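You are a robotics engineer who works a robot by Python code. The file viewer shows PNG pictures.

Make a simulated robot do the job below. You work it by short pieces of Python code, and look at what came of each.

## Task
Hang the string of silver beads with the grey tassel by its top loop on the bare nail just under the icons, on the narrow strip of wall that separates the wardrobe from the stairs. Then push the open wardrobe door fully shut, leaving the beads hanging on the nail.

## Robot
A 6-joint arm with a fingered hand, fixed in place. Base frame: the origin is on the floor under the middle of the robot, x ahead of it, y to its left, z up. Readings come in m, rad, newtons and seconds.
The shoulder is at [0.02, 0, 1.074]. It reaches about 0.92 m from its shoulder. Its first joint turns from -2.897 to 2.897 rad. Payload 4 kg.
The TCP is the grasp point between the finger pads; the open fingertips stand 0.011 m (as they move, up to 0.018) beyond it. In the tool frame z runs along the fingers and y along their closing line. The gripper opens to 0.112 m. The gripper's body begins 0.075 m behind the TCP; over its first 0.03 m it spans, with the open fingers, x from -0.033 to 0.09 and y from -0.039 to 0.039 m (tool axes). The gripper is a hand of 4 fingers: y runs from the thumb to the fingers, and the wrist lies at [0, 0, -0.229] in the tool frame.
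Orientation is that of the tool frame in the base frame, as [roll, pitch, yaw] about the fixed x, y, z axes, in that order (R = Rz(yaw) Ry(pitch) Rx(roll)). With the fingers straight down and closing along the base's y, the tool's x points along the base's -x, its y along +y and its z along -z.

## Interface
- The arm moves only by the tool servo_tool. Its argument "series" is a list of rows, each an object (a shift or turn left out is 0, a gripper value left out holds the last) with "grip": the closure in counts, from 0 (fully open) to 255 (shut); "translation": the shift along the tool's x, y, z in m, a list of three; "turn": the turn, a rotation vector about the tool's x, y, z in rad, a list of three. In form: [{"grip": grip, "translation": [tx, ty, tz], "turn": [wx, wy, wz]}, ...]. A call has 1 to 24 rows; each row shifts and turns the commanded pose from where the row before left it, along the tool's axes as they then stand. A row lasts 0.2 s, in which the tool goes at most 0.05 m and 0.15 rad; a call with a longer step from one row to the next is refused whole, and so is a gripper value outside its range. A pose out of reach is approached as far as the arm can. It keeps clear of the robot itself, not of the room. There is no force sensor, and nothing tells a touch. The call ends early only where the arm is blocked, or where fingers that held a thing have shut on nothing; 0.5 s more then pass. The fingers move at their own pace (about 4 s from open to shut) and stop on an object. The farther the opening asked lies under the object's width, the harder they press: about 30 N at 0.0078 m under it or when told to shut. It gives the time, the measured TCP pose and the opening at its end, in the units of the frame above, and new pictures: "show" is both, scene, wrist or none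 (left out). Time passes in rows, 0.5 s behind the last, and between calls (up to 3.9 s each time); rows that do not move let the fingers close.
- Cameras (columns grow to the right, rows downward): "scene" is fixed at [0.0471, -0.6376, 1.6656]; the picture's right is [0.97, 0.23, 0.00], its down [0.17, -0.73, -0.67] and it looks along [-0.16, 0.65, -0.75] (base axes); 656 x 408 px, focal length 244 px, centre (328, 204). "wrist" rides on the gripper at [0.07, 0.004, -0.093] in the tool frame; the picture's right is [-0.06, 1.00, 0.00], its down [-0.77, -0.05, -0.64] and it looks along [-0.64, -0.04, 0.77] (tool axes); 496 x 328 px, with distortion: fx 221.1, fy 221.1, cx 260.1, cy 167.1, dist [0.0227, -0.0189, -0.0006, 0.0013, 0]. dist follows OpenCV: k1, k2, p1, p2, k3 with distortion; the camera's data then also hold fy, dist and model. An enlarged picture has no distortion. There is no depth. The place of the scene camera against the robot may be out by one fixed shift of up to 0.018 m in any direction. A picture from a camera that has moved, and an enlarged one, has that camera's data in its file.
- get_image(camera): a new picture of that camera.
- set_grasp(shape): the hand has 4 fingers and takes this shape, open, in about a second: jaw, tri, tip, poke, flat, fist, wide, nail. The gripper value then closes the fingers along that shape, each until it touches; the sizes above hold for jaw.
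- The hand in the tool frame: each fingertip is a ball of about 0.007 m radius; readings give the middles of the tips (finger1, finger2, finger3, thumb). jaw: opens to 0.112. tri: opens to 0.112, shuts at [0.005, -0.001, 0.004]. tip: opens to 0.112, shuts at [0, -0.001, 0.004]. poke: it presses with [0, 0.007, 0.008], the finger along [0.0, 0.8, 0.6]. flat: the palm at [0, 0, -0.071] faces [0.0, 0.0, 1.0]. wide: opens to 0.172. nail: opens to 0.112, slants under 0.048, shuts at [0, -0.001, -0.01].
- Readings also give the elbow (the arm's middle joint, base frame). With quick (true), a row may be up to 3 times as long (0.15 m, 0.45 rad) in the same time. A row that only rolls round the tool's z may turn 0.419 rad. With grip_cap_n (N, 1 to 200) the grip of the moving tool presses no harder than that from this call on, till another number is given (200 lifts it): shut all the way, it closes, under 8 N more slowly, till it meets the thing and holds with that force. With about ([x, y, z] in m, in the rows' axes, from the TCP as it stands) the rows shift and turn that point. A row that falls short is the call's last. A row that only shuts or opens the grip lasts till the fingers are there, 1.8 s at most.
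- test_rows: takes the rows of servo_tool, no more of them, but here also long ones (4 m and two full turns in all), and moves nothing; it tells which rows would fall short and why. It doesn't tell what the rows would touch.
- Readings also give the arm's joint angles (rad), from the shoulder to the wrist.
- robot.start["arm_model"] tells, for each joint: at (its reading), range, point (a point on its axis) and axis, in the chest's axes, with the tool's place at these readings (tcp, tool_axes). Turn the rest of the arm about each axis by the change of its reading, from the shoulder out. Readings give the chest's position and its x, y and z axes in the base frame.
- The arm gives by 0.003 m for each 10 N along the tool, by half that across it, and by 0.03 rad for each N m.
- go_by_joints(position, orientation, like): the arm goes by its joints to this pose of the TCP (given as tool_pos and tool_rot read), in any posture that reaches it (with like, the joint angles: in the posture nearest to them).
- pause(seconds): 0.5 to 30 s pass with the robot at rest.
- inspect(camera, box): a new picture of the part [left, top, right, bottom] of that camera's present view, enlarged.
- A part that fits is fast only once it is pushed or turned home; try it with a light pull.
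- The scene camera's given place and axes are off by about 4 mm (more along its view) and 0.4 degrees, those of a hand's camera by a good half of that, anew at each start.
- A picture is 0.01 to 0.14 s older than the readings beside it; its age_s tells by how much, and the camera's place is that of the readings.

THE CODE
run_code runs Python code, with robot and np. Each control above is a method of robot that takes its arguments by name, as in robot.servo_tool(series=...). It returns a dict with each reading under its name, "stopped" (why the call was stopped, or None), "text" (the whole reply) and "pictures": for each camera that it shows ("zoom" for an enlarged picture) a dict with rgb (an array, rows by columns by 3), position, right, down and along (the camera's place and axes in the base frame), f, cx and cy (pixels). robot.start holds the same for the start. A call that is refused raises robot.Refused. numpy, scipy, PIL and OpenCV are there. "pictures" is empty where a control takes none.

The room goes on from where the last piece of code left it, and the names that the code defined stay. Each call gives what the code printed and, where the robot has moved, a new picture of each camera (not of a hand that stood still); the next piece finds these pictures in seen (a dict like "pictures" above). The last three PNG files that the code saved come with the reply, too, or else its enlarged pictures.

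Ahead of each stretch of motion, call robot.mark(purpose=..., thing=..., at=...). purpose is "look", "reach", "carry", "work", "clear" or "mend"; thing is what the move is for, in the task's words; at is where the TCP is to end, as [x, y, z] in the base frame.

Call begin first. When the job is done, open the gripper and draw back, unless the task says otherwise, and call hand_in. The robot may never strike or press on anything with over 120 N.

Request:
begin()

```text
The code runs in /workdir/runs/start0.
time: 0.0
tool_pos: [0.2933, -0.0054, 1.2908]
tool_rot: [3.141, 0.0, 3.141]
finger_gap: 0.1119
shape: jaw
fingertips: [[0.0192, 0.0621, 0.0042], [0.0003, 0.0621, 0.0055], [-0.0192, 0.062, 0.0048], [0.0002, -0.0644, 0.0037]]
joint angles: [0.019, -0.162, 0.0, 1.67, -0.003, 1.632, -1.587]
elbow: [-0.0045, 0.0002, 1.4659]
chest position: [-0.0004, 0.0007, 1.0748]
chest axes: [[1.0, 0.0, 0.0], [0.0, 1.0, 0.0], [0.0, 0.0, 1.0]]
at 0 s; pictures: scene, wrist
```

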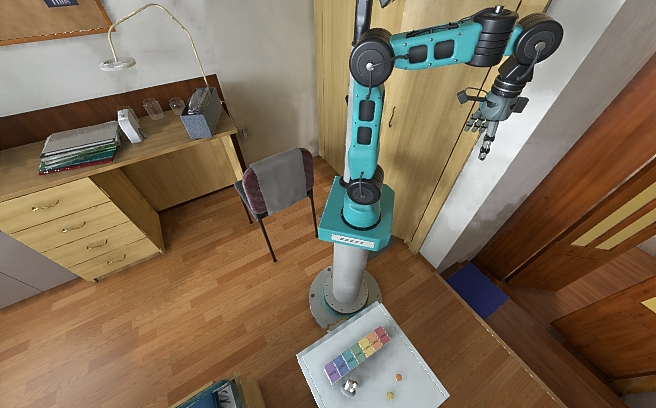

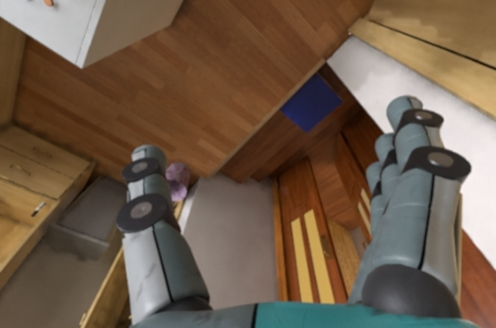

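```python
print(robot.start.keys())
print(robot.start['arm_model'])
for k,v in robot.start['pictures'].items():
    print(k,{a:b for a,b in v.items() if a!='rgb'})
from PIL import Image
def save(p,name,s=1):
    im=Image.fromarray(p['rgb']) if isinstance(p,dict) else Image.fromarray(p)
    if s!=1: im=im.resize((int(im.width*s),int(im.height*s)),Image.LANCZOS)
    im.save(name)
r=robot.inspect(camera='scene',box=[280,290,460,408]); save(r['pictures']['zoom'],'a.png')
print({a:b for a,b in r['pictures']['zoom'].items() if a!='rgb'}, r['pictures']['zoom']['rgb'].shape)
r=robot.inspect(camera='scene',box=[300,0,656,230]); save(r['pictures']['zoom'],'b.png')
r=robot.get_image(camera='scene'); save(r['pictures']['scene'],'c.png',2)
```

```text
dict_keys(['stopped', 'text', 'time', 'tool_pos', 'tool_rot', 'finger_gap', 'shape', 'fingertips', 'joint angles', 'elbow', 'chest position', 'chest axes', 'pictures', 'arm_model'])
{'at': [0.01955, -0.16232, 0.0, 1.67115, -0.00314, 1.63258, -1.58738], 'range': [[-2.86234, 2.86234], [-1.46608, 2.05949], [0.0, 0.0], [0.03491, 2.56563], [-1.46608, 1.46608], [-2.00713, 2.00713], [-3.00197, 3.00197]], 'point': [[0.02, 0.0, -0.1647], [0.02, 0.0, 0.0], [0.0012, 0.0004, 0.115], [-0.006, 0.0005, 0.3894], [0.2151, -0.0038, 0.4404], [0.2926, -0.0051, 0.4453], [0.2926, -0.0051, 0.3753]], 'axis': [[0.0, 0.0, -1.0], [0.0196, 0.9998, 0.0], [0.0, 0.0, 0.0], [0.0196, 0.9998, 0.0], [0.0619, -0.0012, -0.9981], [0.0165, 0.9999, -0.0002], [0.0001, -0.0002, -1.0]], 'slides': [False, False, False, False, False, False, False], 'tcp': [0.2927, -0.0051, 0.2165], 'tool_axes': [[-1.0, -0.0001, -0.0001], [-0.0001, 1.0, -0.0002], [0.0001, -0.0002, -1.0]]}
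scene {'position': array([ 0.0471, -0.6376,  1.6656]), 'right': array([0.9723, 0.2337, 0.    ]), 'down': array([ 0.1745, -0.7261, -0.6651]), 'along': array([-0.1554,  0.6467, -0.7468]), 'f': 244.0, 'cx': 328.0, 'cy': 204.0, 'age_s': 0.056}
wrist {'position': array([ 2.2200e-01, -1.0000e-03,  1.3834e+00]), 'right': array([ 6.230e-02,  9.981e-01, -6.000e-04]), 'down': array([ 0.7654, -0.0474,  0.6417]), 'along': array([ 0.6404, -0.0405, -0.767 ]), 'f': 221.1, 'cx': 260.1, 'cy': 167.1, 'fy': 221.1, 'dist': array([ 0.0227, -0.0189, -0.0006,  0.0013,  0.    ]), 'model': 'radial', 'age_s': 0.05}
{'position': array([ 0.0471, -0.6376,  1.6656]), 'right': array([0.9723, 0.2337, 0.    ]), 'down': array([ 0.1745, -0.7261, -0.6651]), 'along': array([-0.1554,  0.6467, -0.7468]), 'f': 843.5, 'cx': 182.8, 'cy': -297.4, 'age_s': 0.056} (408, 656, 3)
at 0 s; pictures: a.png, b.png, c.png
```

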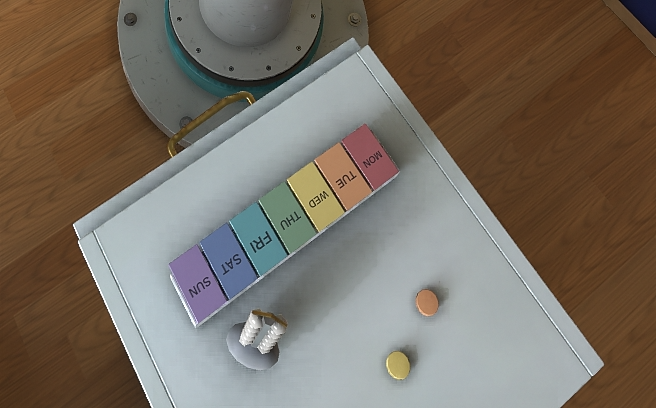

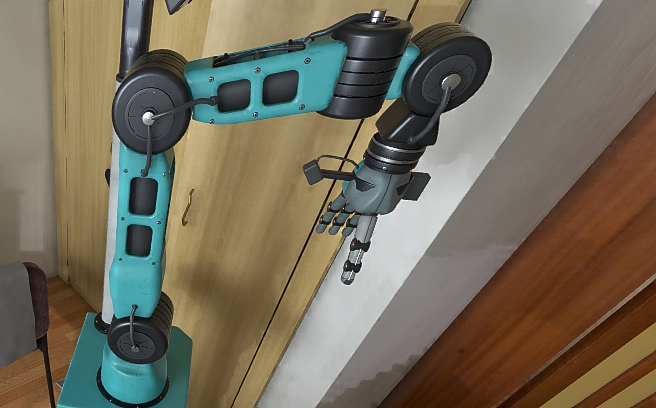

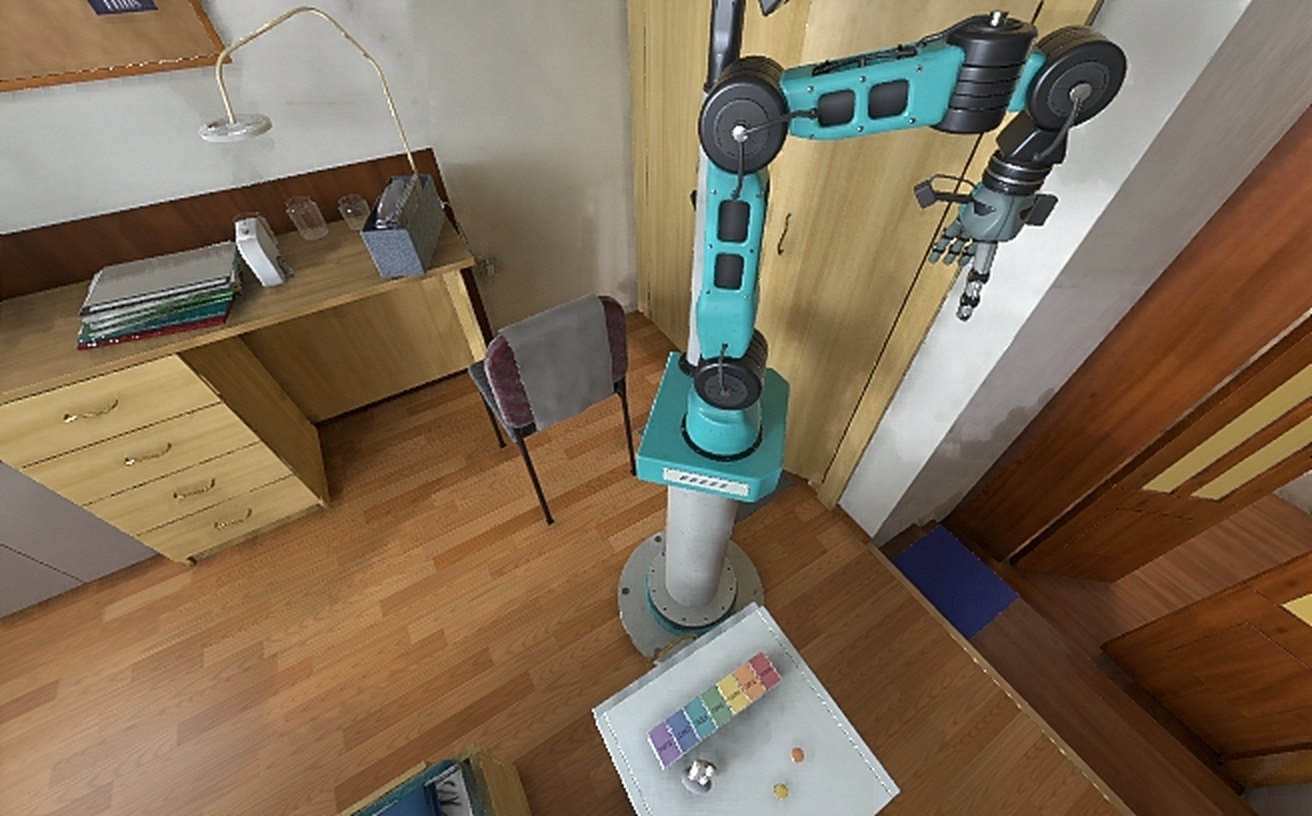

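```python
r=robot.inspect(camera='scene',box=[315,364,385,408]); save(r['pictures']['zoom'],'a.png',1.5); Zb=r['pictures']['zoom']
print({a:b for a,b in r['pictures']['zoom'].items() if a!='rgb'}, r['pictures']['zoom']['rgb'].shape)
r=robot.inspect(camera='scene',box=[500,0,656,100]); save(r['pictures']['zoom'],'b.png',1.5)
r=robot.inspect(camera='scene',box=[360,180,500,290]); save(r['pictures']['zoom'],'c.png',1.5)
```

```text
{'position': array([ 0.0471, -0.6376,  1.6656]), 'right': array([0.9723, 0.2337, 0.    ]), 'down': array([ 0.1745, -0.7261, -0.6651]), 'along': array([-0.1554,  0.6467, -0.7468]), 'f': 2262.1, 'cx': 124.0, 'cy': -1483.6, 'age_s': 0.056} (408, 656, 3)
at 0 s; pictures: a.png, b.png, c.png
```

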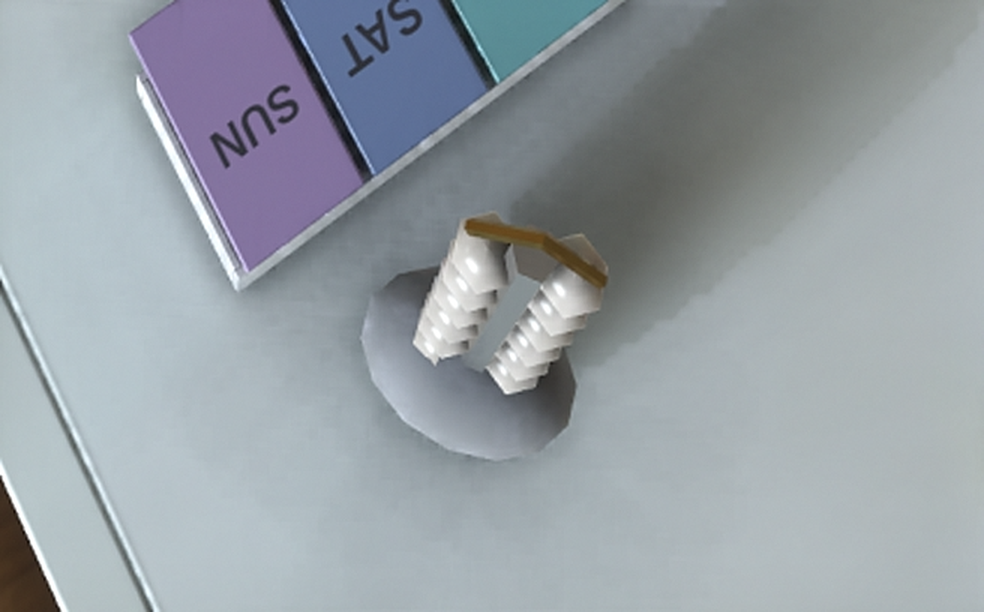

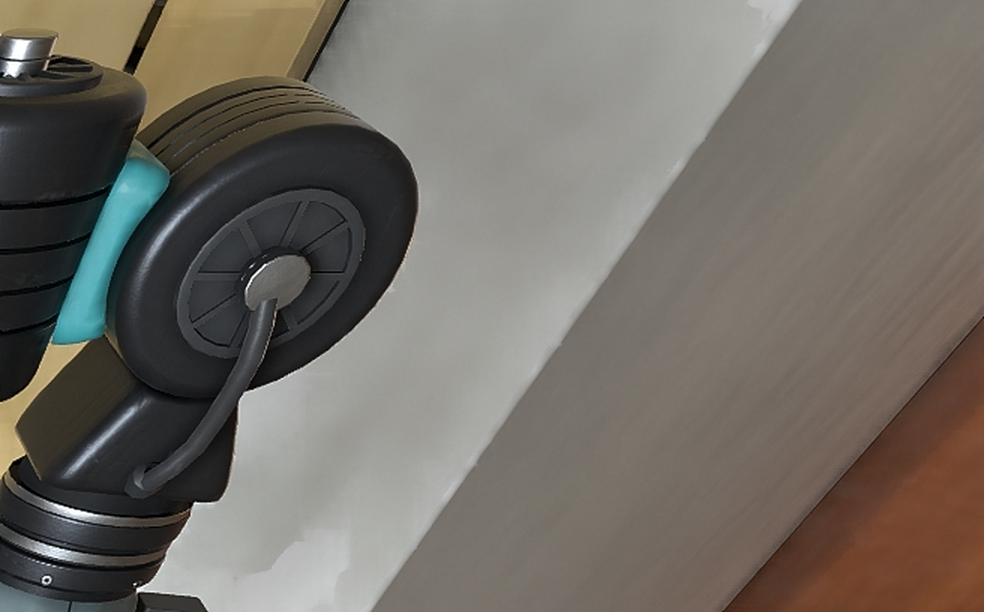

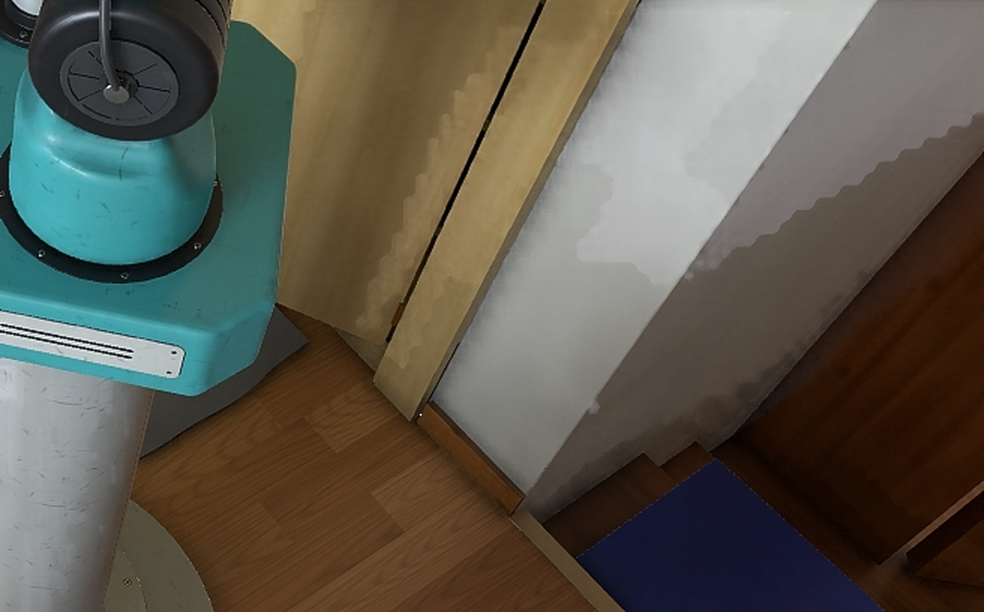

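```python
import cv2
from scipy.spatial.transform import Rotation as Rot
def ray(p,u,v):
    if p.get('dist') is not None:
        K=np.array([[p['f'],0,p['cx']],[0,p.get('fy',p['f']),p['cy']],[0,0,1]])
        x,y=cv2.undistortPoints(np.array([[[u,v]]],float),K,np.array(p['dist']))[0,0]
    else:
        x=(u-p['cx'])/p['f']; y=(v-p['cy'])/p['f']
    d=x*np.array(p['right'])+y*np.array(p['down'])+np.array(p['along'])
    return np.array(p['position']),d/np.linalg.norm(d)
def onz(p,u,v,z):
    o,d=ray(p,u,v); return o+d*(z-o[2])/d[2]
def proj(p,X):
    q=np.array(X)-p['position']; x=q@p['right']/(q@p['along']); y=q@p['down']/(q@p['along'])
    if p.get('dist') is not None:
        k1,k2,p1,p2,k3=p['dist']; r2=x*x+y*y; s=1+k1*r2+k2*r2*r2+k3*r2**3
        x,y=x*s+2*p1*x*y+p2*(r2+2*x*x), y*s+p1*(r2+2*y*y)+2*p2*x*y
    return np.array([p['cx']+p['f']*x,p['cy']+p['f']*y])
np.set_printoptions(precision=4,suppress=True)
Zc=r['pictures']['zoom']
for n,(u,v) in dict(skirtL=(418,424),skirtR=(512,516),frameL=(374,382),frameR=(412,421),doorbot1=(388,343),doorbot2=(277,303),wbase=(333,328),stairedge=(600,612)).items():
    print(n,onz(Zc,u/1.5,v/1.5,0), onz(Zc,u/1.5,v/1.5,0.08))
S=robot.start['pictures']['scene']
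for n,(u,v) in dict(wardL=(320,156),stair=(567,408)).items():
    print(n,onz(S,u,v,0))
for z in (0.5,0.6,0.7,0.8,0.9):
    print(z,[onz(S,u,v,z) for u,v in [(297,355),(381,303),(449,396),(348,389)]])
r=robot.inspect(camera='wrist',box=[0,0,248,164]); save(r['pictures']['zoom'],'a.png',2); Zw=r['pictures']['zoom']
r=robot.inspect(camera='scene',box=[310,0,470,100]); save(r['pictures']['zoom'],'b.png',1.5)
r=robot.inspect(camera='wrist',box=[248,0,496,164]); save(r['pictures']['zoom'],'c.png',2); Zw2=r['pictures']['zoom']
```

```text
skirtL [0.4882 0.4419 0.    ] [0.467 0.39  0.08 ]
skirtR [0.608  0.3309 0.    ] [0.5811 0.2843 0.08  ]
frameL [0.4278 0.496  0.    ] [0.4095 0.4415 0.08  ]
frameR [0.4801 0.4447 0.    ] [0.4593 0.3927 0.08  ]
doorbot1 [0.4462 0.5671 0.    ] [0.427  0.5093 0.08  ]
doorbot2 [0.2857 0.6002 0.    ] [0.2743 0.5407 0.08  ]
wbase [0.368  0.5748 0.    ] [0.3525 0.5166 0.08  ]
stairedge [0.7091 0.223  0.    ] [0.6773 0.1816 0.08  ]
wardL [-0.5521  1.4766  0.    ]
stair [ 1.2525 -0.2943  0.    ]
0.5 [array([-0.1249, -0.4689,  0.5   ]), array([ 0.1922, -0.1757,  0.5   ]), array([ 0.473 , -0.4621,  0.5   ]), array([ 0.0998, -0.5302,  0.5   ])]
0.6 [array([-0.1101, -0.4834,  0.6   ]), array([ 0.1798, -0.2153,  0.6   ]), array([ 0.4364, -0.4772,  0.6   ]), array([ 0.0953, -0.5394,  0.6   ])]
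0.7 [array([-0.0954, -0.4978,  0.7   ]), array([ 0.1673, -0.255 ,  0.7   ]), array([ 0.3999, -0.4922,  0.7   ]), array([ 0.0908, -0.5486,  0.7   ])]
0.8 [array([-0.0806, -0.5123,  0.8   ]), array([ 0.1549, -0.2946,  0.8   ]), array([ 0.3634, -0.5073,  0.8   ]), array([ 0.0863, -0.5578,  0.8   ])]
0.9 [array([-0.0659, -0.5268,  0.9   ]), array([ 0.1424, -0.3342,  0.9   ]), array([ 0.3268, -0.5223,  0.9   ]), array([ 0.0817, -0.567 ,  0.9   ])]
at 0 s; pictures: a.png, b.png, c.png
```

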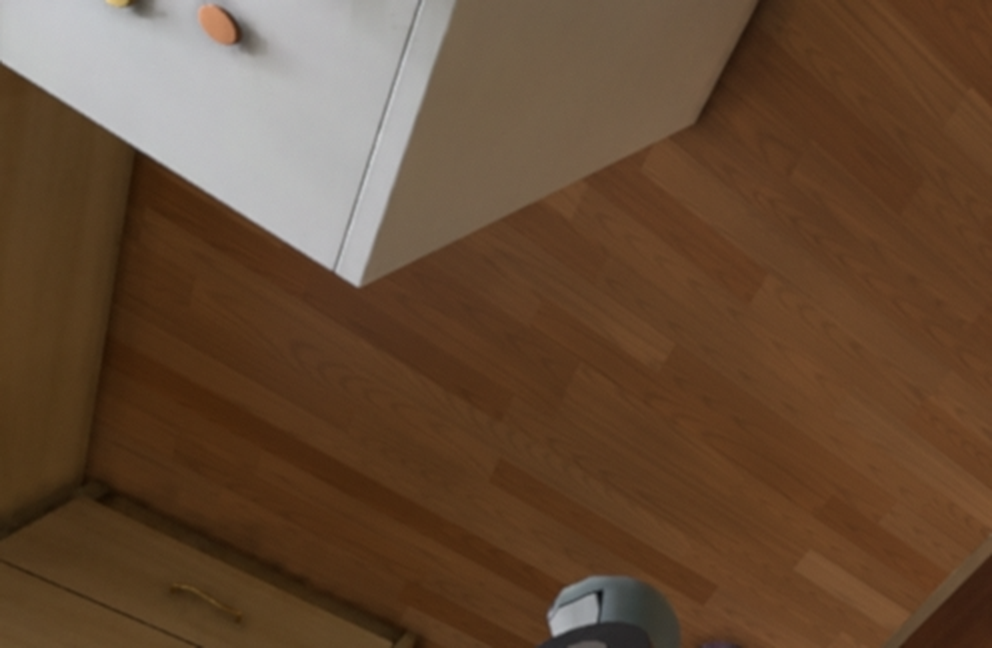

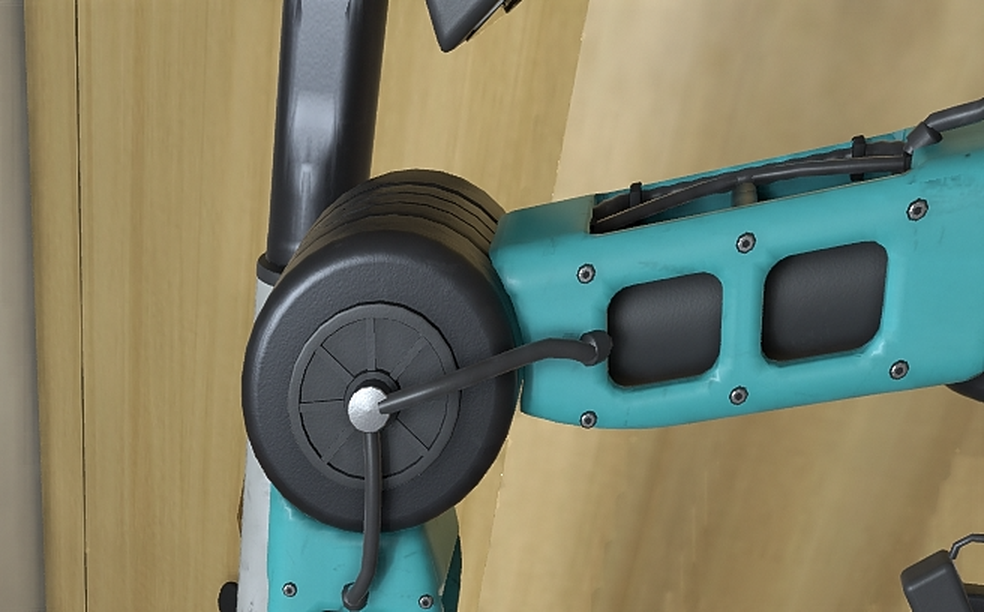

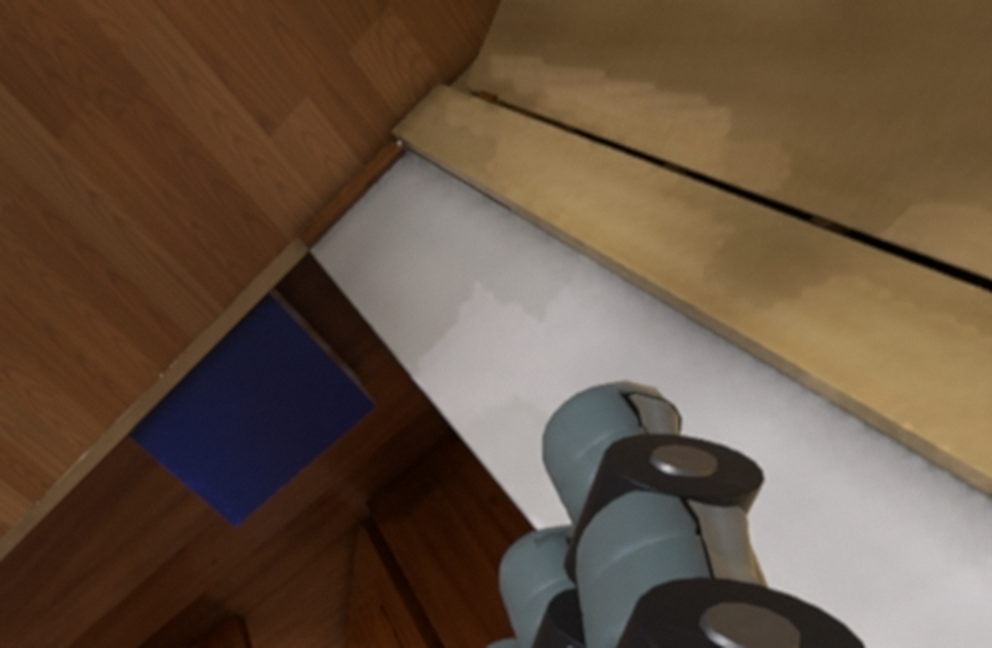

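```python
def tri(rs):
    A=np.zeros((3,3));b=np.zeros(3)
    for o,d in rs:
        M=np.eye(3)-np.outer(d,d);A+=M;b+=M@o
    X=np.linalg.solve(A,b)
    return X,[float(np.linalg.norm(np.cross(X-o,d))) for o,d in rs]
r=robot.inspect(camera='scene',box=[280,290,460,408]); Zt=r['pictures']['zoom']
print('corner',tri([ray(Zt,603,365),ray(Zw,358/2,287/2)]))
print('orange',tri([ray(Zt,427,302),ray(Zw,217/2,23/2)]))
print('frame',tri([ray(Zc,412/1.5,421/1.5),ray(Zw2,392/2,132/2)]))
print('wallcorner',tri([ray(Zc,524/1.5,497/1.5),ray(Zw2,312/2,250/2)]))
r=robot.inspect(camera='scene',box=[334,374,366,400]); save(r['pictures']['zoom'],'a.png',2); Zb2=r['pictures']['zoom']
print({a:b for a,b in Zb2.items() if a!='rgb'})
print('nadir',proj(Zb,[0.0471,-0.6376,0])*1.5)
```

```text
corner (array([ 0.3778, -0.4982,  0.7509]), [0.004840279419290506, 0.0048402794192905834])
orange (array([ 0.2273, -0.4891,  0.7592]), [0.0056611805758825205, 0.005661180575882505])
frame (array([ 0.4692,  0.4512, -0.0056]), [0.012668011146824417, 0.01266801114682432])
wallcorner (array([0.6108, 0.3577, 0.0095]), [0.010376364287564513, 0.01037636428756483])
{'position': array([ 0.0471, -0.6376,  1.6656]), 'right': array([0.9723, 0.2337, 0.    ]), 'down': array([ 0.1745, -0.7261, -0.6651]), 'along': array([-0.1554,  0.6467, -0.7468]), 'f': 3828.2, 'cx': -17.2, 'cy': -2667.7, 'age_s': 0.056}
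nadir [186.    796.539]
at 0 s; pictures: a.png
```

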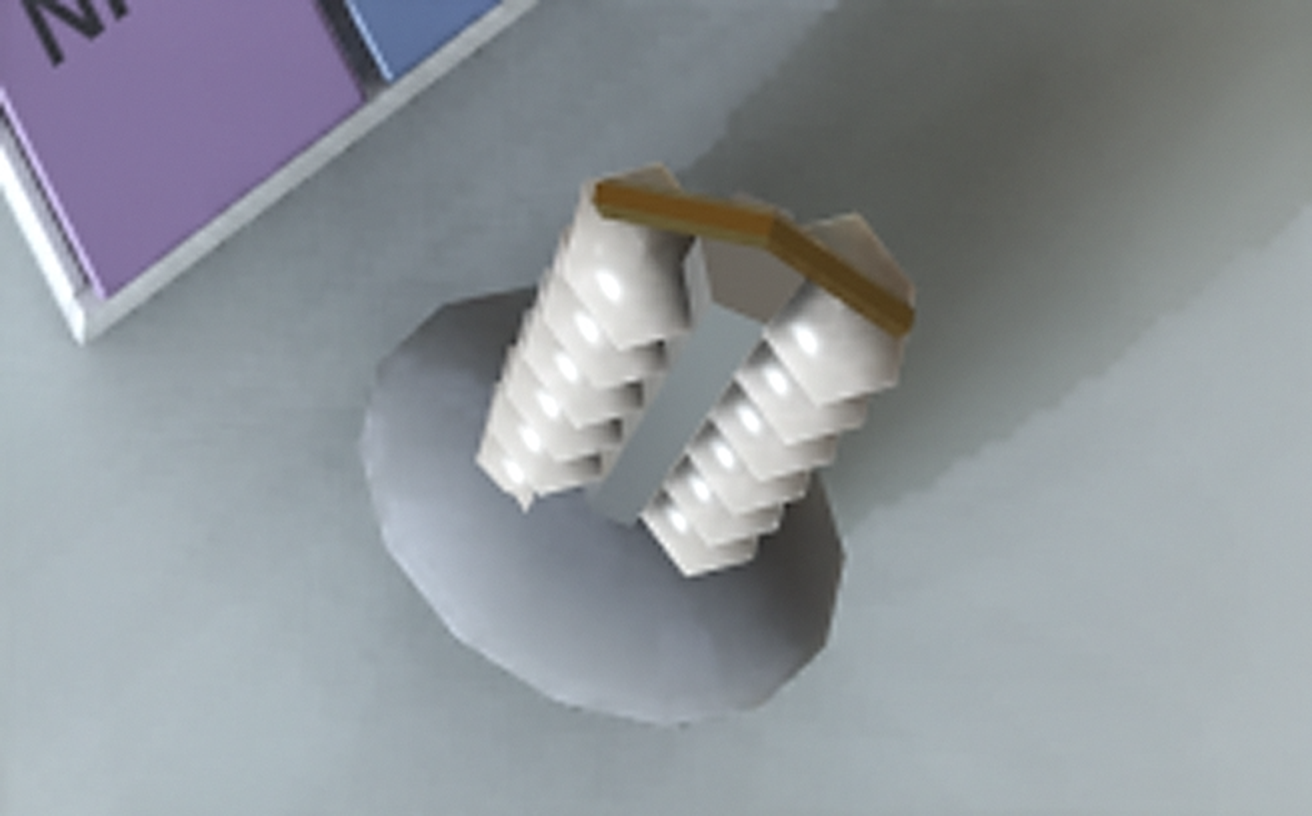

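```python
AM=robot.start['arm_model']; CH=np.array([0,0,1.0743])
q0=np.array(AM['at']); PT=np.array(AM['point']); AX=np.array(AM['axis']); RG=np.array(AM['range'])
R0=np.array(AM['tool_axes']).T
def fk(q,allp=False):
    R=np.eye(3);t=np.zeros(3);pts=[]
    for i in range(7):
        pts.append(R@PT[i]+t+CH)
        if i==2: continue
        Ri=Rot.from_rotvec(AX[i]/np.linalg.norm(AX[i])*(q[i]-q0[i])).as_matrix()
        t=t+R@(PT[i]-Ri@PT[i]); R=R@Ri
    p=R@np.array(AM['tcp'])+t+CH
    Rr=Rot.from_matrix(R@R0).as_matrix()
    return (p,Rr,pts) if allp else (p,Rr)
from scipy.optimize import least_squares
IDX=[0,1,3,4,5,6]
def ik(p,R,qi):
    def f(x):
        q=np.zeros(7);q[IDX]=x;a,b=fk(q)
        return np.r_[a-p,0.3*Rot.from_matrix(b@R.T).as_rotvec()]
    x0=np.clip(np.array(qi)[IDX],RG[IDX,0]+1e-4,RG[IDX,1]-1e-4)
    s=least_squares(f,x0,bounds=(RG[IDX,0],RG[IDX,1]))
    q=np.zeros(7);q[IDX]=s.x
    return q,float(np.linalg.norm(s.fun))
def Rtool(yaw,down,roll=0):
    # yaw: heading of fingers (deg); down: pitch below horizontal; camera under the hand at roll 0
    y,d=np.radians([yaw,down])
    z=np.array([np.cos(y)*np.cos(d),np.sin(y)*np.cos(d),-np.sin(d)])
    yy=np.array([-np.sin(y),np.cos(y),0]); x=np.cross(yy,z)
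    return np.c_[x,yy,z]@Rot.from_rotvec([0,0,np.radians(roll)]).as_matrix()
a=onz(Zb,467/1.5,226/1.5,0.935);b=onz(Zb,606/1.5,281/1.5,0.935);print(a,b,np.linalg.norm(a-b),np.degrees(np.arctan2(*(b-a)[[1,0]])))
print('base',onz(Zb,468/1.5,362/1.5,0.75),onz(Zb,468/1.5,362/1.5,0.77))
a=onz(Zb2,608/2,285/2,0.9);b=onz(Zb2,806/2,338/2,0.9);print(a,b,np.linalg.norm(a-b),np.degrees(np.arctan2(*(b-a)[[1,0]])))
for yaw in(-83,-90,-94):
  for (p,d) in [([0.088,-0.555,0.88],0),([0.088,-0.555,0.88],10),([0.088,-0.50,0.90],10),([0.08,-0.44,0.96],40),([0.08,-0.38,1.05],60)]:
    print(yaw,p,d,ik(np.array(p),Rtool(yaw,d),[1.45,1.0,0,2,0,-1.8 if d<30 else -0.8,-1.57]))
for z in (1.35,1.45,1.55,1.62):
    print(z,ik(np.array([0.54,0.38,z]),Rtool(45,0),[-0.6,0.3,0,1,0,0,-1.57]))
r=robot.inspect(camera='scene',box=[440,60,560,170]); save(r['pictures']['zoom'],'a.png',1.5)
```

```text
[ 0.0776 -0.5534  0.935 ] [ 0.1025 -0.5554  0.935 ] 0.024990246125823002 -4.657518157293258
base [ 0.0898 -0.5555  0.75  ] [ 0.0889 -0.5573  0.77  ]
[ 0.0807 -0.555   0.9   ] [ 0.0969 -0.5546  0.9   ] 0.016153397635342678 1.1401973742323528
-83 [0.088, -0.555, 0.88] 0 (array([ 1.4489,  1.1999,  0.    ,  2.2142,  0.0011, -1.8433, -1.5697]), 5.535892907230751e-10)
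-83 [0.088, -0.555, 0.88] 10 (array([ 1.4487,  1.0863,  0.    ,  2.2684,  0.0021, -1.6094, -1.5687]), 6.09522072739019e-08)
-83 [0.088, -0.5, 0.9] 10 (array([ 1.4386,  1.0551,  0.    ,  2.4661, -0.0481, -1.7762, -1.6161]), 2.132062201754391e-08)
-83 [0.08, -0.44, 0.96] 40 (array([ 1.4178,  0.4615,  0.    ,  2.5656,  0.0319, -0.7443, -1.529 ]), 0.008207649663974447)
-83 [0.08, -0.38, 1.05] 60 (array([ 1.3915,  0.0418,  0.    ,  2.428 ,  0.0288,  0.1488, -1.5256]), 2.8416859817234416e-10)
-90 [0.088, -0.555, 0.88] 0 (array([ 1.4558,  1.2161,  0.    ,  2.2041, -0.3976, -1.8717, -1.9523]), 8.145481458888646e-11)
-90 [0.088, -0.555, 0.88] 10 (array([ 1.5104,  1.1337,  0.    ,  2.2586, -0.6653, -1.6672, -2.2233]), 1.0130943527826957e-13)
-90 [0.088, -0.5, 0.9] 10 (array([ 1.4545,  1.0817,  0.    ,  2.4601, -0.4767, -1.8224, -2.0143]), 1.2132612627733706e-08)
-90 [0.08, -0.44, 0.96] 40 (array([ 1.2628,  0.4765,  0.    ,  2.5656,  0.3116, -0.7131, -1.1587]), 0.0068655498080159565)
-90 [0.08, -0.38, 1.05] 60 (array([ 1.3117,  0.0477,  0.    ,  2.4229,  0.1301,  0.1606, -1.3661]), 1.5648299489921912e-10)
-94 [0.088, -0.555, 0.88] 0 (array([ 1.4503,  1.2361,  0.    ,  2.189 , -0.603 , -1.9108, -2.1465]), 3.608950266915916e-11)
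-94 [0.088, -0.555, 0.88] 10 (array([ 1.5061,  1.1741,  0.    ,  2.2434, -0.9281, -1.7365, -2.4687]), 1.3354381515086996e-08)
-94 [0.088, -0.5, 0.9] 10 (array([ 1.4471,  1.1076,  0.    ,  2.4503, -0.6843, -1.875 , -2.1982]), 1.6897289545979167e-09)
-94 [0.08, -0.44, 0.96] 40 (array([ 1.1848,  0.4933,  0.    ,  2.5656,  0.447 , -0.6767, -0.9709]), 0.004912213738626071)
-94 [0.08, -0.38, 1.05] 60 (array([ 1.2682,  0.0542,  0.    ,  2.4171,  0.1857,  0.1738, -1.2771]), 1.0756345401460326e-10)
1.35 (array([-0.4877,  0.2525,  0.    ,  1.7522, -0.3262, -0.4137, -1.7059]), 2.0175632067904058e-11)
1.45 (array([-0.4934,  0.2124,  0.    ,  1.4704, -0.2938, -0.1073, -1.6031]), 1.7008876658032335e-10)
1.55 (array([-0.4918,  0.2709,  0.    ,  1.0449, -0.3029,  0.2438, -1.4955]), 3.485507230287274e-12)
1.62 (array([-0.4711,  0.5396,  0.    ,  0.2653, -0.4233,  0.7194, -1.2821]), 0.00028629463757167154)
at 0 s; pictures: a.png
```

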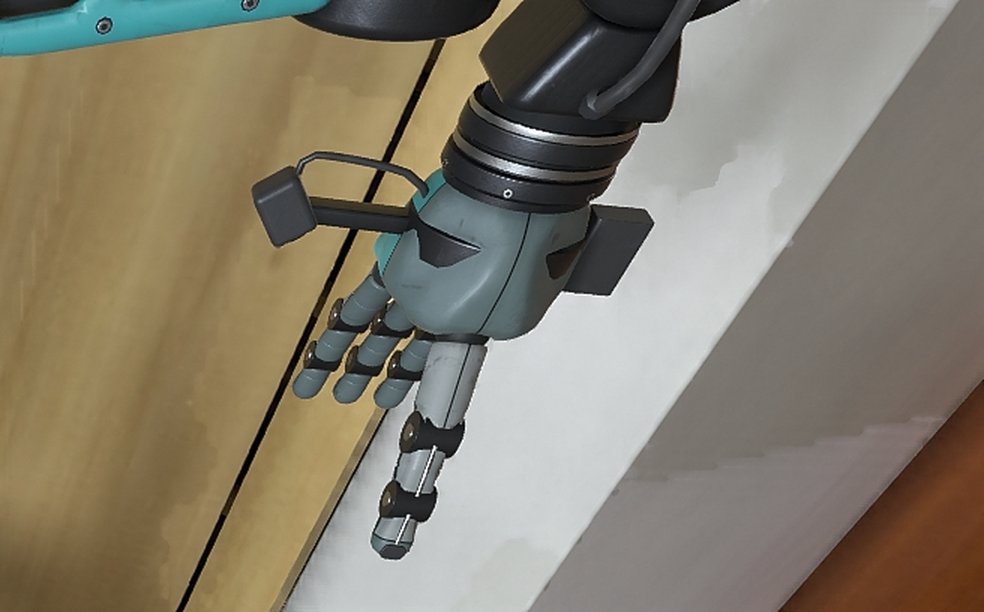

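```python
def rpy(R): return Rot.from_matrix(R).as_euler('xyz').tolist()
def Rof(r): return Rot.from_euler('xyz',r['tool_rot']).as_matrix()
p=np.array([0.085,-0.44,0.98]);R=Rtool(-81.6,52)
q,e=ik(p,R,[1.42,0.3,0,2.4,0,-0.2,-1.57]);print(q,e)
robot.mark(purpose='reach',thing='string of silver beads',at=p.tolist())
cur=robot.go_by_joints(position=p.tolist(),orientation=rpy(R),like=q.tolist());print(cur['text'])
```

```text
[ 1.4242  0.3336  0.      2.4469 -0.0001 -0.3022 -1.5709] 5.550669555008528e-10
time: 3.1
tool_pos: [0.0843, -0.4403, 0.9803]
tool_rot: [-3.14, 0.664, 1.719]
finger_gap: 0.1119
shape: jaw
fingertips: [[0.0192, 0.0621, 0.0042], [0.0003, 0.0621, 0.0055], [-0.0192, 0.062, 0.0048], [0.0002, -0.0644, 0.0037]]
joint angles: [1.421, 0.333, 0.0, 2.447, 0.005, -0.302, -1.567]
elbow: [0.0443, -0.1602, 1.4306]
chest position: [-0.0004, 0.0007, 1.0748]
chest axes: [[1.0, 0.0, 0.0], [0.0, 1.0, 0.0], [0.0, 0.0, 1.0]]
at 3 s; pictures: scene, wrist
```

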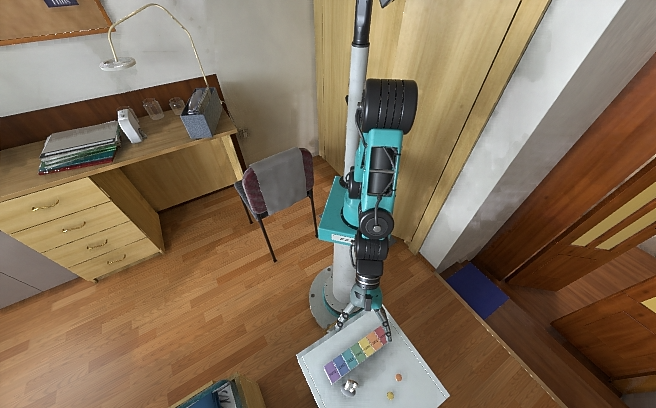

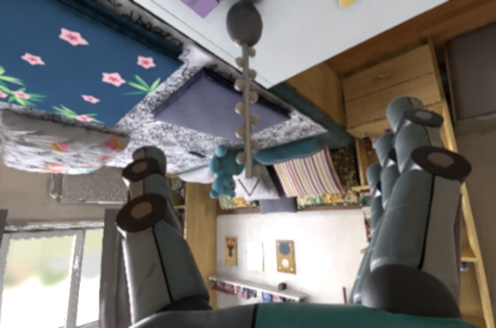

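```python
W1=seen['wrist']
r=robot.inspect(camera='wrist',box=[190,135,310,215]); W1a=r['pictures']['zoom'];save(W1a,'a.png',2)
r=robot.inspect(camera='wrist',box=[130,0,360,152]); W1b=r['pictures']['zoom'];save(W1b,'b.png',2)
r=robot.inspect(camera='scene',box=[480,0,640,100]); Sw=r['pictures']['zoom'];save(Sw,'c.png',1.5)
```

```text
at 3 s; pictures: a.png, b.png, c.png
```

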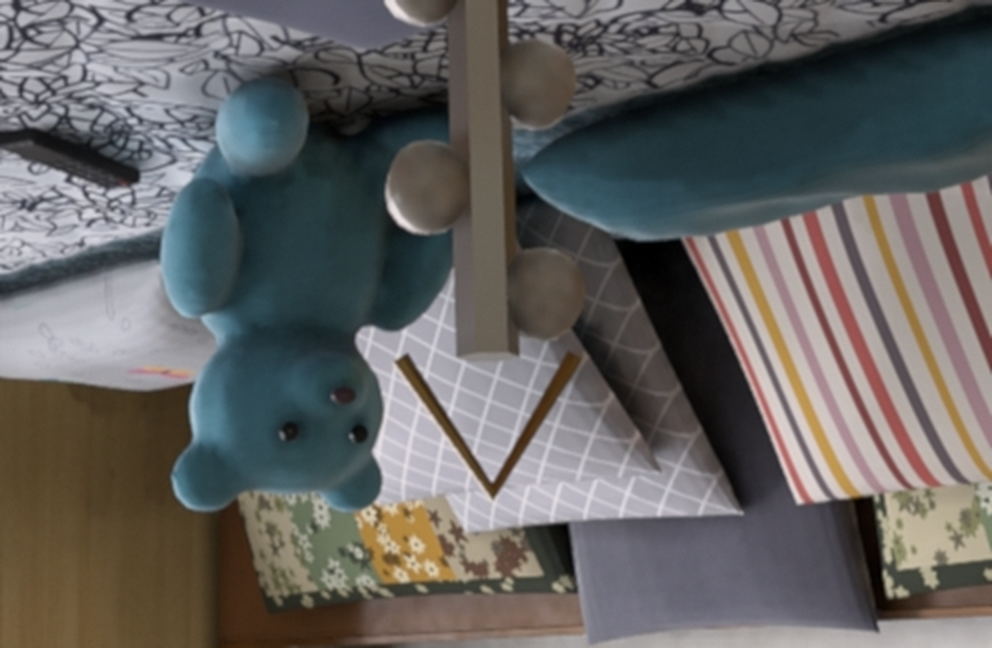

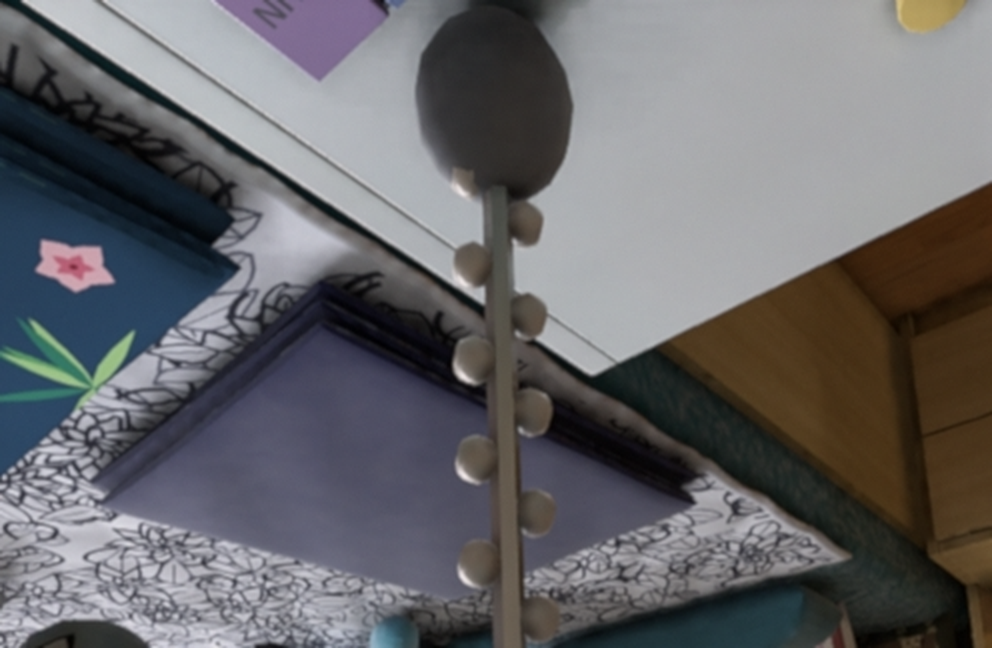

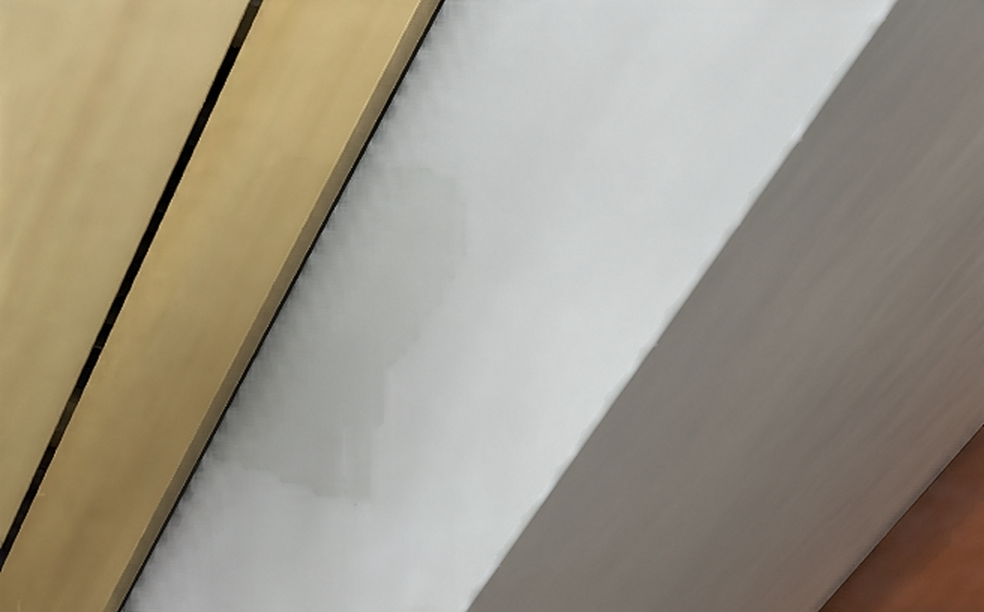

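```python
print('apex',tri([ray(W1a,493/2,493/2),ray(Zb2,775/2,228/2)]))
print('endL',tri([ray(W1a,402/2,358/2),ray(Zb2,603/2,198/2)]))
print('endR',tri([ray(W1a,575/2,356/2),ray(Zb2,903/2,322/2)]))
print('bead top R',tri([ray(W1a,545/2,293/2),ray(Zb2,840/2,305/2)]))
print('bead top L',tri([ray(W1a,430/2,187/2),ray(Zb2,630/2,255/2)]))
print('tassel',tri([ray(W1b,494/2,102/2),ray(Zb2,603/2,505/2)]))
print('pillcorner',tri([ray(W1b,319/2,80/2),ray(Zb2,105/2,298/2)]))
def onplane(p,u,v,P0,n):
    o,d=ray(p,u,v);return o+d*((np.array(P0)-o)@n)/(d@n)
n=np.array([0.08,1,0]);P0=[0.089,-0.556,0.9]
for nm,(u,v) in dict(apex=(493,497),apexin=(493,482),endL=(402,358),endR=(575,356),rodL=(457,352),rodR=(518,352),b1=(543,293),b1e=(586,293),b2=(430,187),b2e=(385,187),b2t=(430,140),b2b=(430,234),b3=(535,84)).items(): print(nm,onplane(W1a,u/2,v/2,P0,n))
for nm,(u,v) in dict(b3=(539,620),b4=(479,563),b5=(535,512),b6=(477,458),b7=(533,411),b8=(473,360),b9=(528,315),b10=(472,264),b11=(525,223),tl=(416,100),tr=(573,105),ttop=(495,190)).items(): print(nm,onplane(W1b,u/2,v/2,P0,n))
# hand in the scene picture: check the scene camera's offset
Rc=Rof(cur);pc=np.array(cur['tool_pos'])
r=robot.inspect(camera='scene',box=[320,295,410,351]); Sh=r['pictures']['zoom']
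im=cv2.resize(Sh['rgb'],None,fx=2,fy=2,interpolation=cv2.INTER_CUBIC)
for t in cur['fingertips']:
    u=proj(Sh,pc+Rc@np.array(t))*2; cv2.circle(im,(int(u[0]),int(u[1])),4,(255,0,0),-1)
save(im,'a.png')
```

```text
apex (array([ 0.0858, -0.5588,  0.9904]), [0.0020478384739430772, 0.0020478384739430946])
endL (array([ 0.0743, -0.5578,  0.9727]), [0.0019461671333434096, 0.0019461671333434122])
endR (array([ 0.097 , -0.5601,  0.9727]), [0.001910059654801705, 0.0019100596548017141])
bead top R (array([ 0.0931, -0.5592,  0.9643]), [0.0017586740231371777, 0.0017586740231372007])
bead top L (array([ 0.0781, -0.5582,  0.9498]), [0.0017085882919911691, 0.0017085882919911438])
tassel (array([ 0.0857, -0.5583,  0.7792]), [0.002829218845451946, 0.0028292188454519473])
pillcorner (array([ 0.0373, -0.5535,  0.7797]), [0.0032090419753889165, 0.0032090419753888918])
apex [ 0.0836 -0.5556  0.9911]
apexin [ 0.0836 -0.5556  0.9892]
endL [ 0.0724 -0.5547  0.9732]
endR [ 0.0947 -0.5565  0.9731]
rodL [ 0.0794 -0.5552  0.9724]
rodR [ 0.0873 -0.5559  0.9725]
b1 [ 0.0908 -0.5561  0.9648]
b1e [ 0.0965 -0.5566  0.9648]
b2 [ 0.0764 -0.555   0.9506]
b2e [ 0.0705 -0.5545  0.9506]
b2t [ 0.0765 -0.555   0.9442]
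b2b [ 0.0763 -0.555   0.9569]
b3 [ 0.0907 -0.5561  0.9362]
b3 [ 0.0908 -0.5561  0.9364]
b4 [ 0.0759 -0.555   0.9216]
b5 [ 0.0907 -0.5561  0.9071]
b6 [ 0.0759 -0.555   0.8927]
b7 [ 0.091  -0.5562  0.8783]
b8 [ 0.0754 -0.5549  0.8644]
b9 [ 0.0905 -0.5561  0.8496]
b10 [ 0.0756 -0.5549  0.8352]
b11 [ 0.0906 -0.5561  0.8208]
tl [ 0.0608 -0.5537  0.7841]
tr [ 0.1058 -0.5573  0.7797]
ttop [ 0.0824 -0.5555  0.811 ]
at 3 s; pictures: a.png
```

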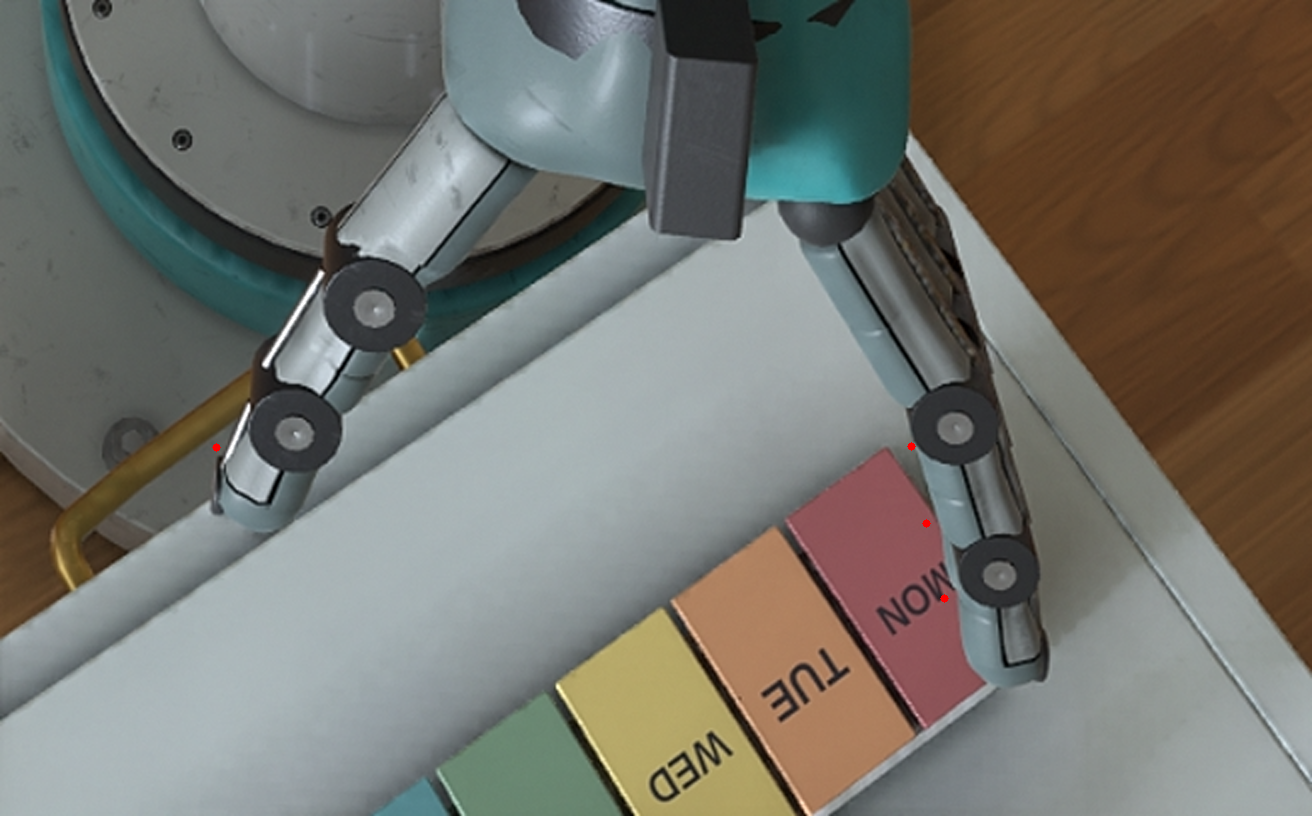

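```python
offs=[]
for t,(u,v) in [(cur['fingertips'][3],(263,490)),(cur['fingertips'][2],(1005,645))]:
    X=pc+Rc@np.array(t); Y=onz(Sh,u/2,v/2,X[2]); offs.append(X-Y); print(X,X-Y)
SOFF=np.mean(offs,0)
def sc(p): q=dict(p); q['position']=np.array(p['position'])+SOFF; return q
print('apex',tri([ray(W1a,493/2,493/2),ray(sc(Zb2),775/2,228/2)]))
print('endL',tri([ray(W1a,402/2,358/2),ray(sc(Zb2),603/2,198/2)]))
print('endR',tri([ray(W1a,575/2,356/2),ray(sc(Zb2),903/2,322/2)]))
print('bead top R',tri([ray(W1a,543/2,293/2),ray(sc(Zb2),840/2,305/2)]))
print('bead top L',tri([ray(W1a,430/2,187/2),ray(sc(Zb2),630/2,255/2)]))
print('tassel',tri([ray(W1b,494/2,102/2),ray(sc(Zb2),603/2,505/2)]))
print('pillcorner',tri([ray(W1b,319/2,80/2),ray(sc(Zb2),105/2,298/2)]))
im=cv2.resize(W1['rgb'],None,fx=3,fy=3,interpolation=cv2.INTER_CUBIC)
for t in cur['fingertips']:
    u=(proj(W1,pc+Rc@np.array(t))+0.5)*3; cv2.circle(im,(int(u[0]),int(u[1])),4,(255,0,0),-1)
save(im,'a.png')
```

```text
[ 0.0209 -0.4518  0.9773] [-0.0096  0.005   0.    ]
[ 0.1483 -0.4491  0.9883] [-0.0107  0.0049  0.    ]
apex (array([ 0.0806, -0.5536,  0.9906]), [0.002894087389827998, 0.0028940873898280037])
endL (array([ 0.0692, -0.5529,  0.9733]), [0.0031300537832687687, 0.0031300537832687787])
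endR (array([ 0.0917, -0.5548,  0.9732]), [0.002913295824276237, 0.0029132958242762278])
bead top R (array([ 0.0877, -0.554 ,  0.965 ]), [0.0029873345390619742, 0.0029873345390619764])
bead top L (array([ 0.073 , -0.5533,  0.9509]), [0.003336572697899471, 0.003336572697899473])
tassel (array([ 0.0805, -0.5537,  0.7835]), [0.002232145745688781, 0.0022321457456887964])
pillcorner (array([ 0.0325, -0.5497,  0.7829]), [0.0021592590584046363, 0.0021592590584046264])
at 3 s; pictures: a.png
```

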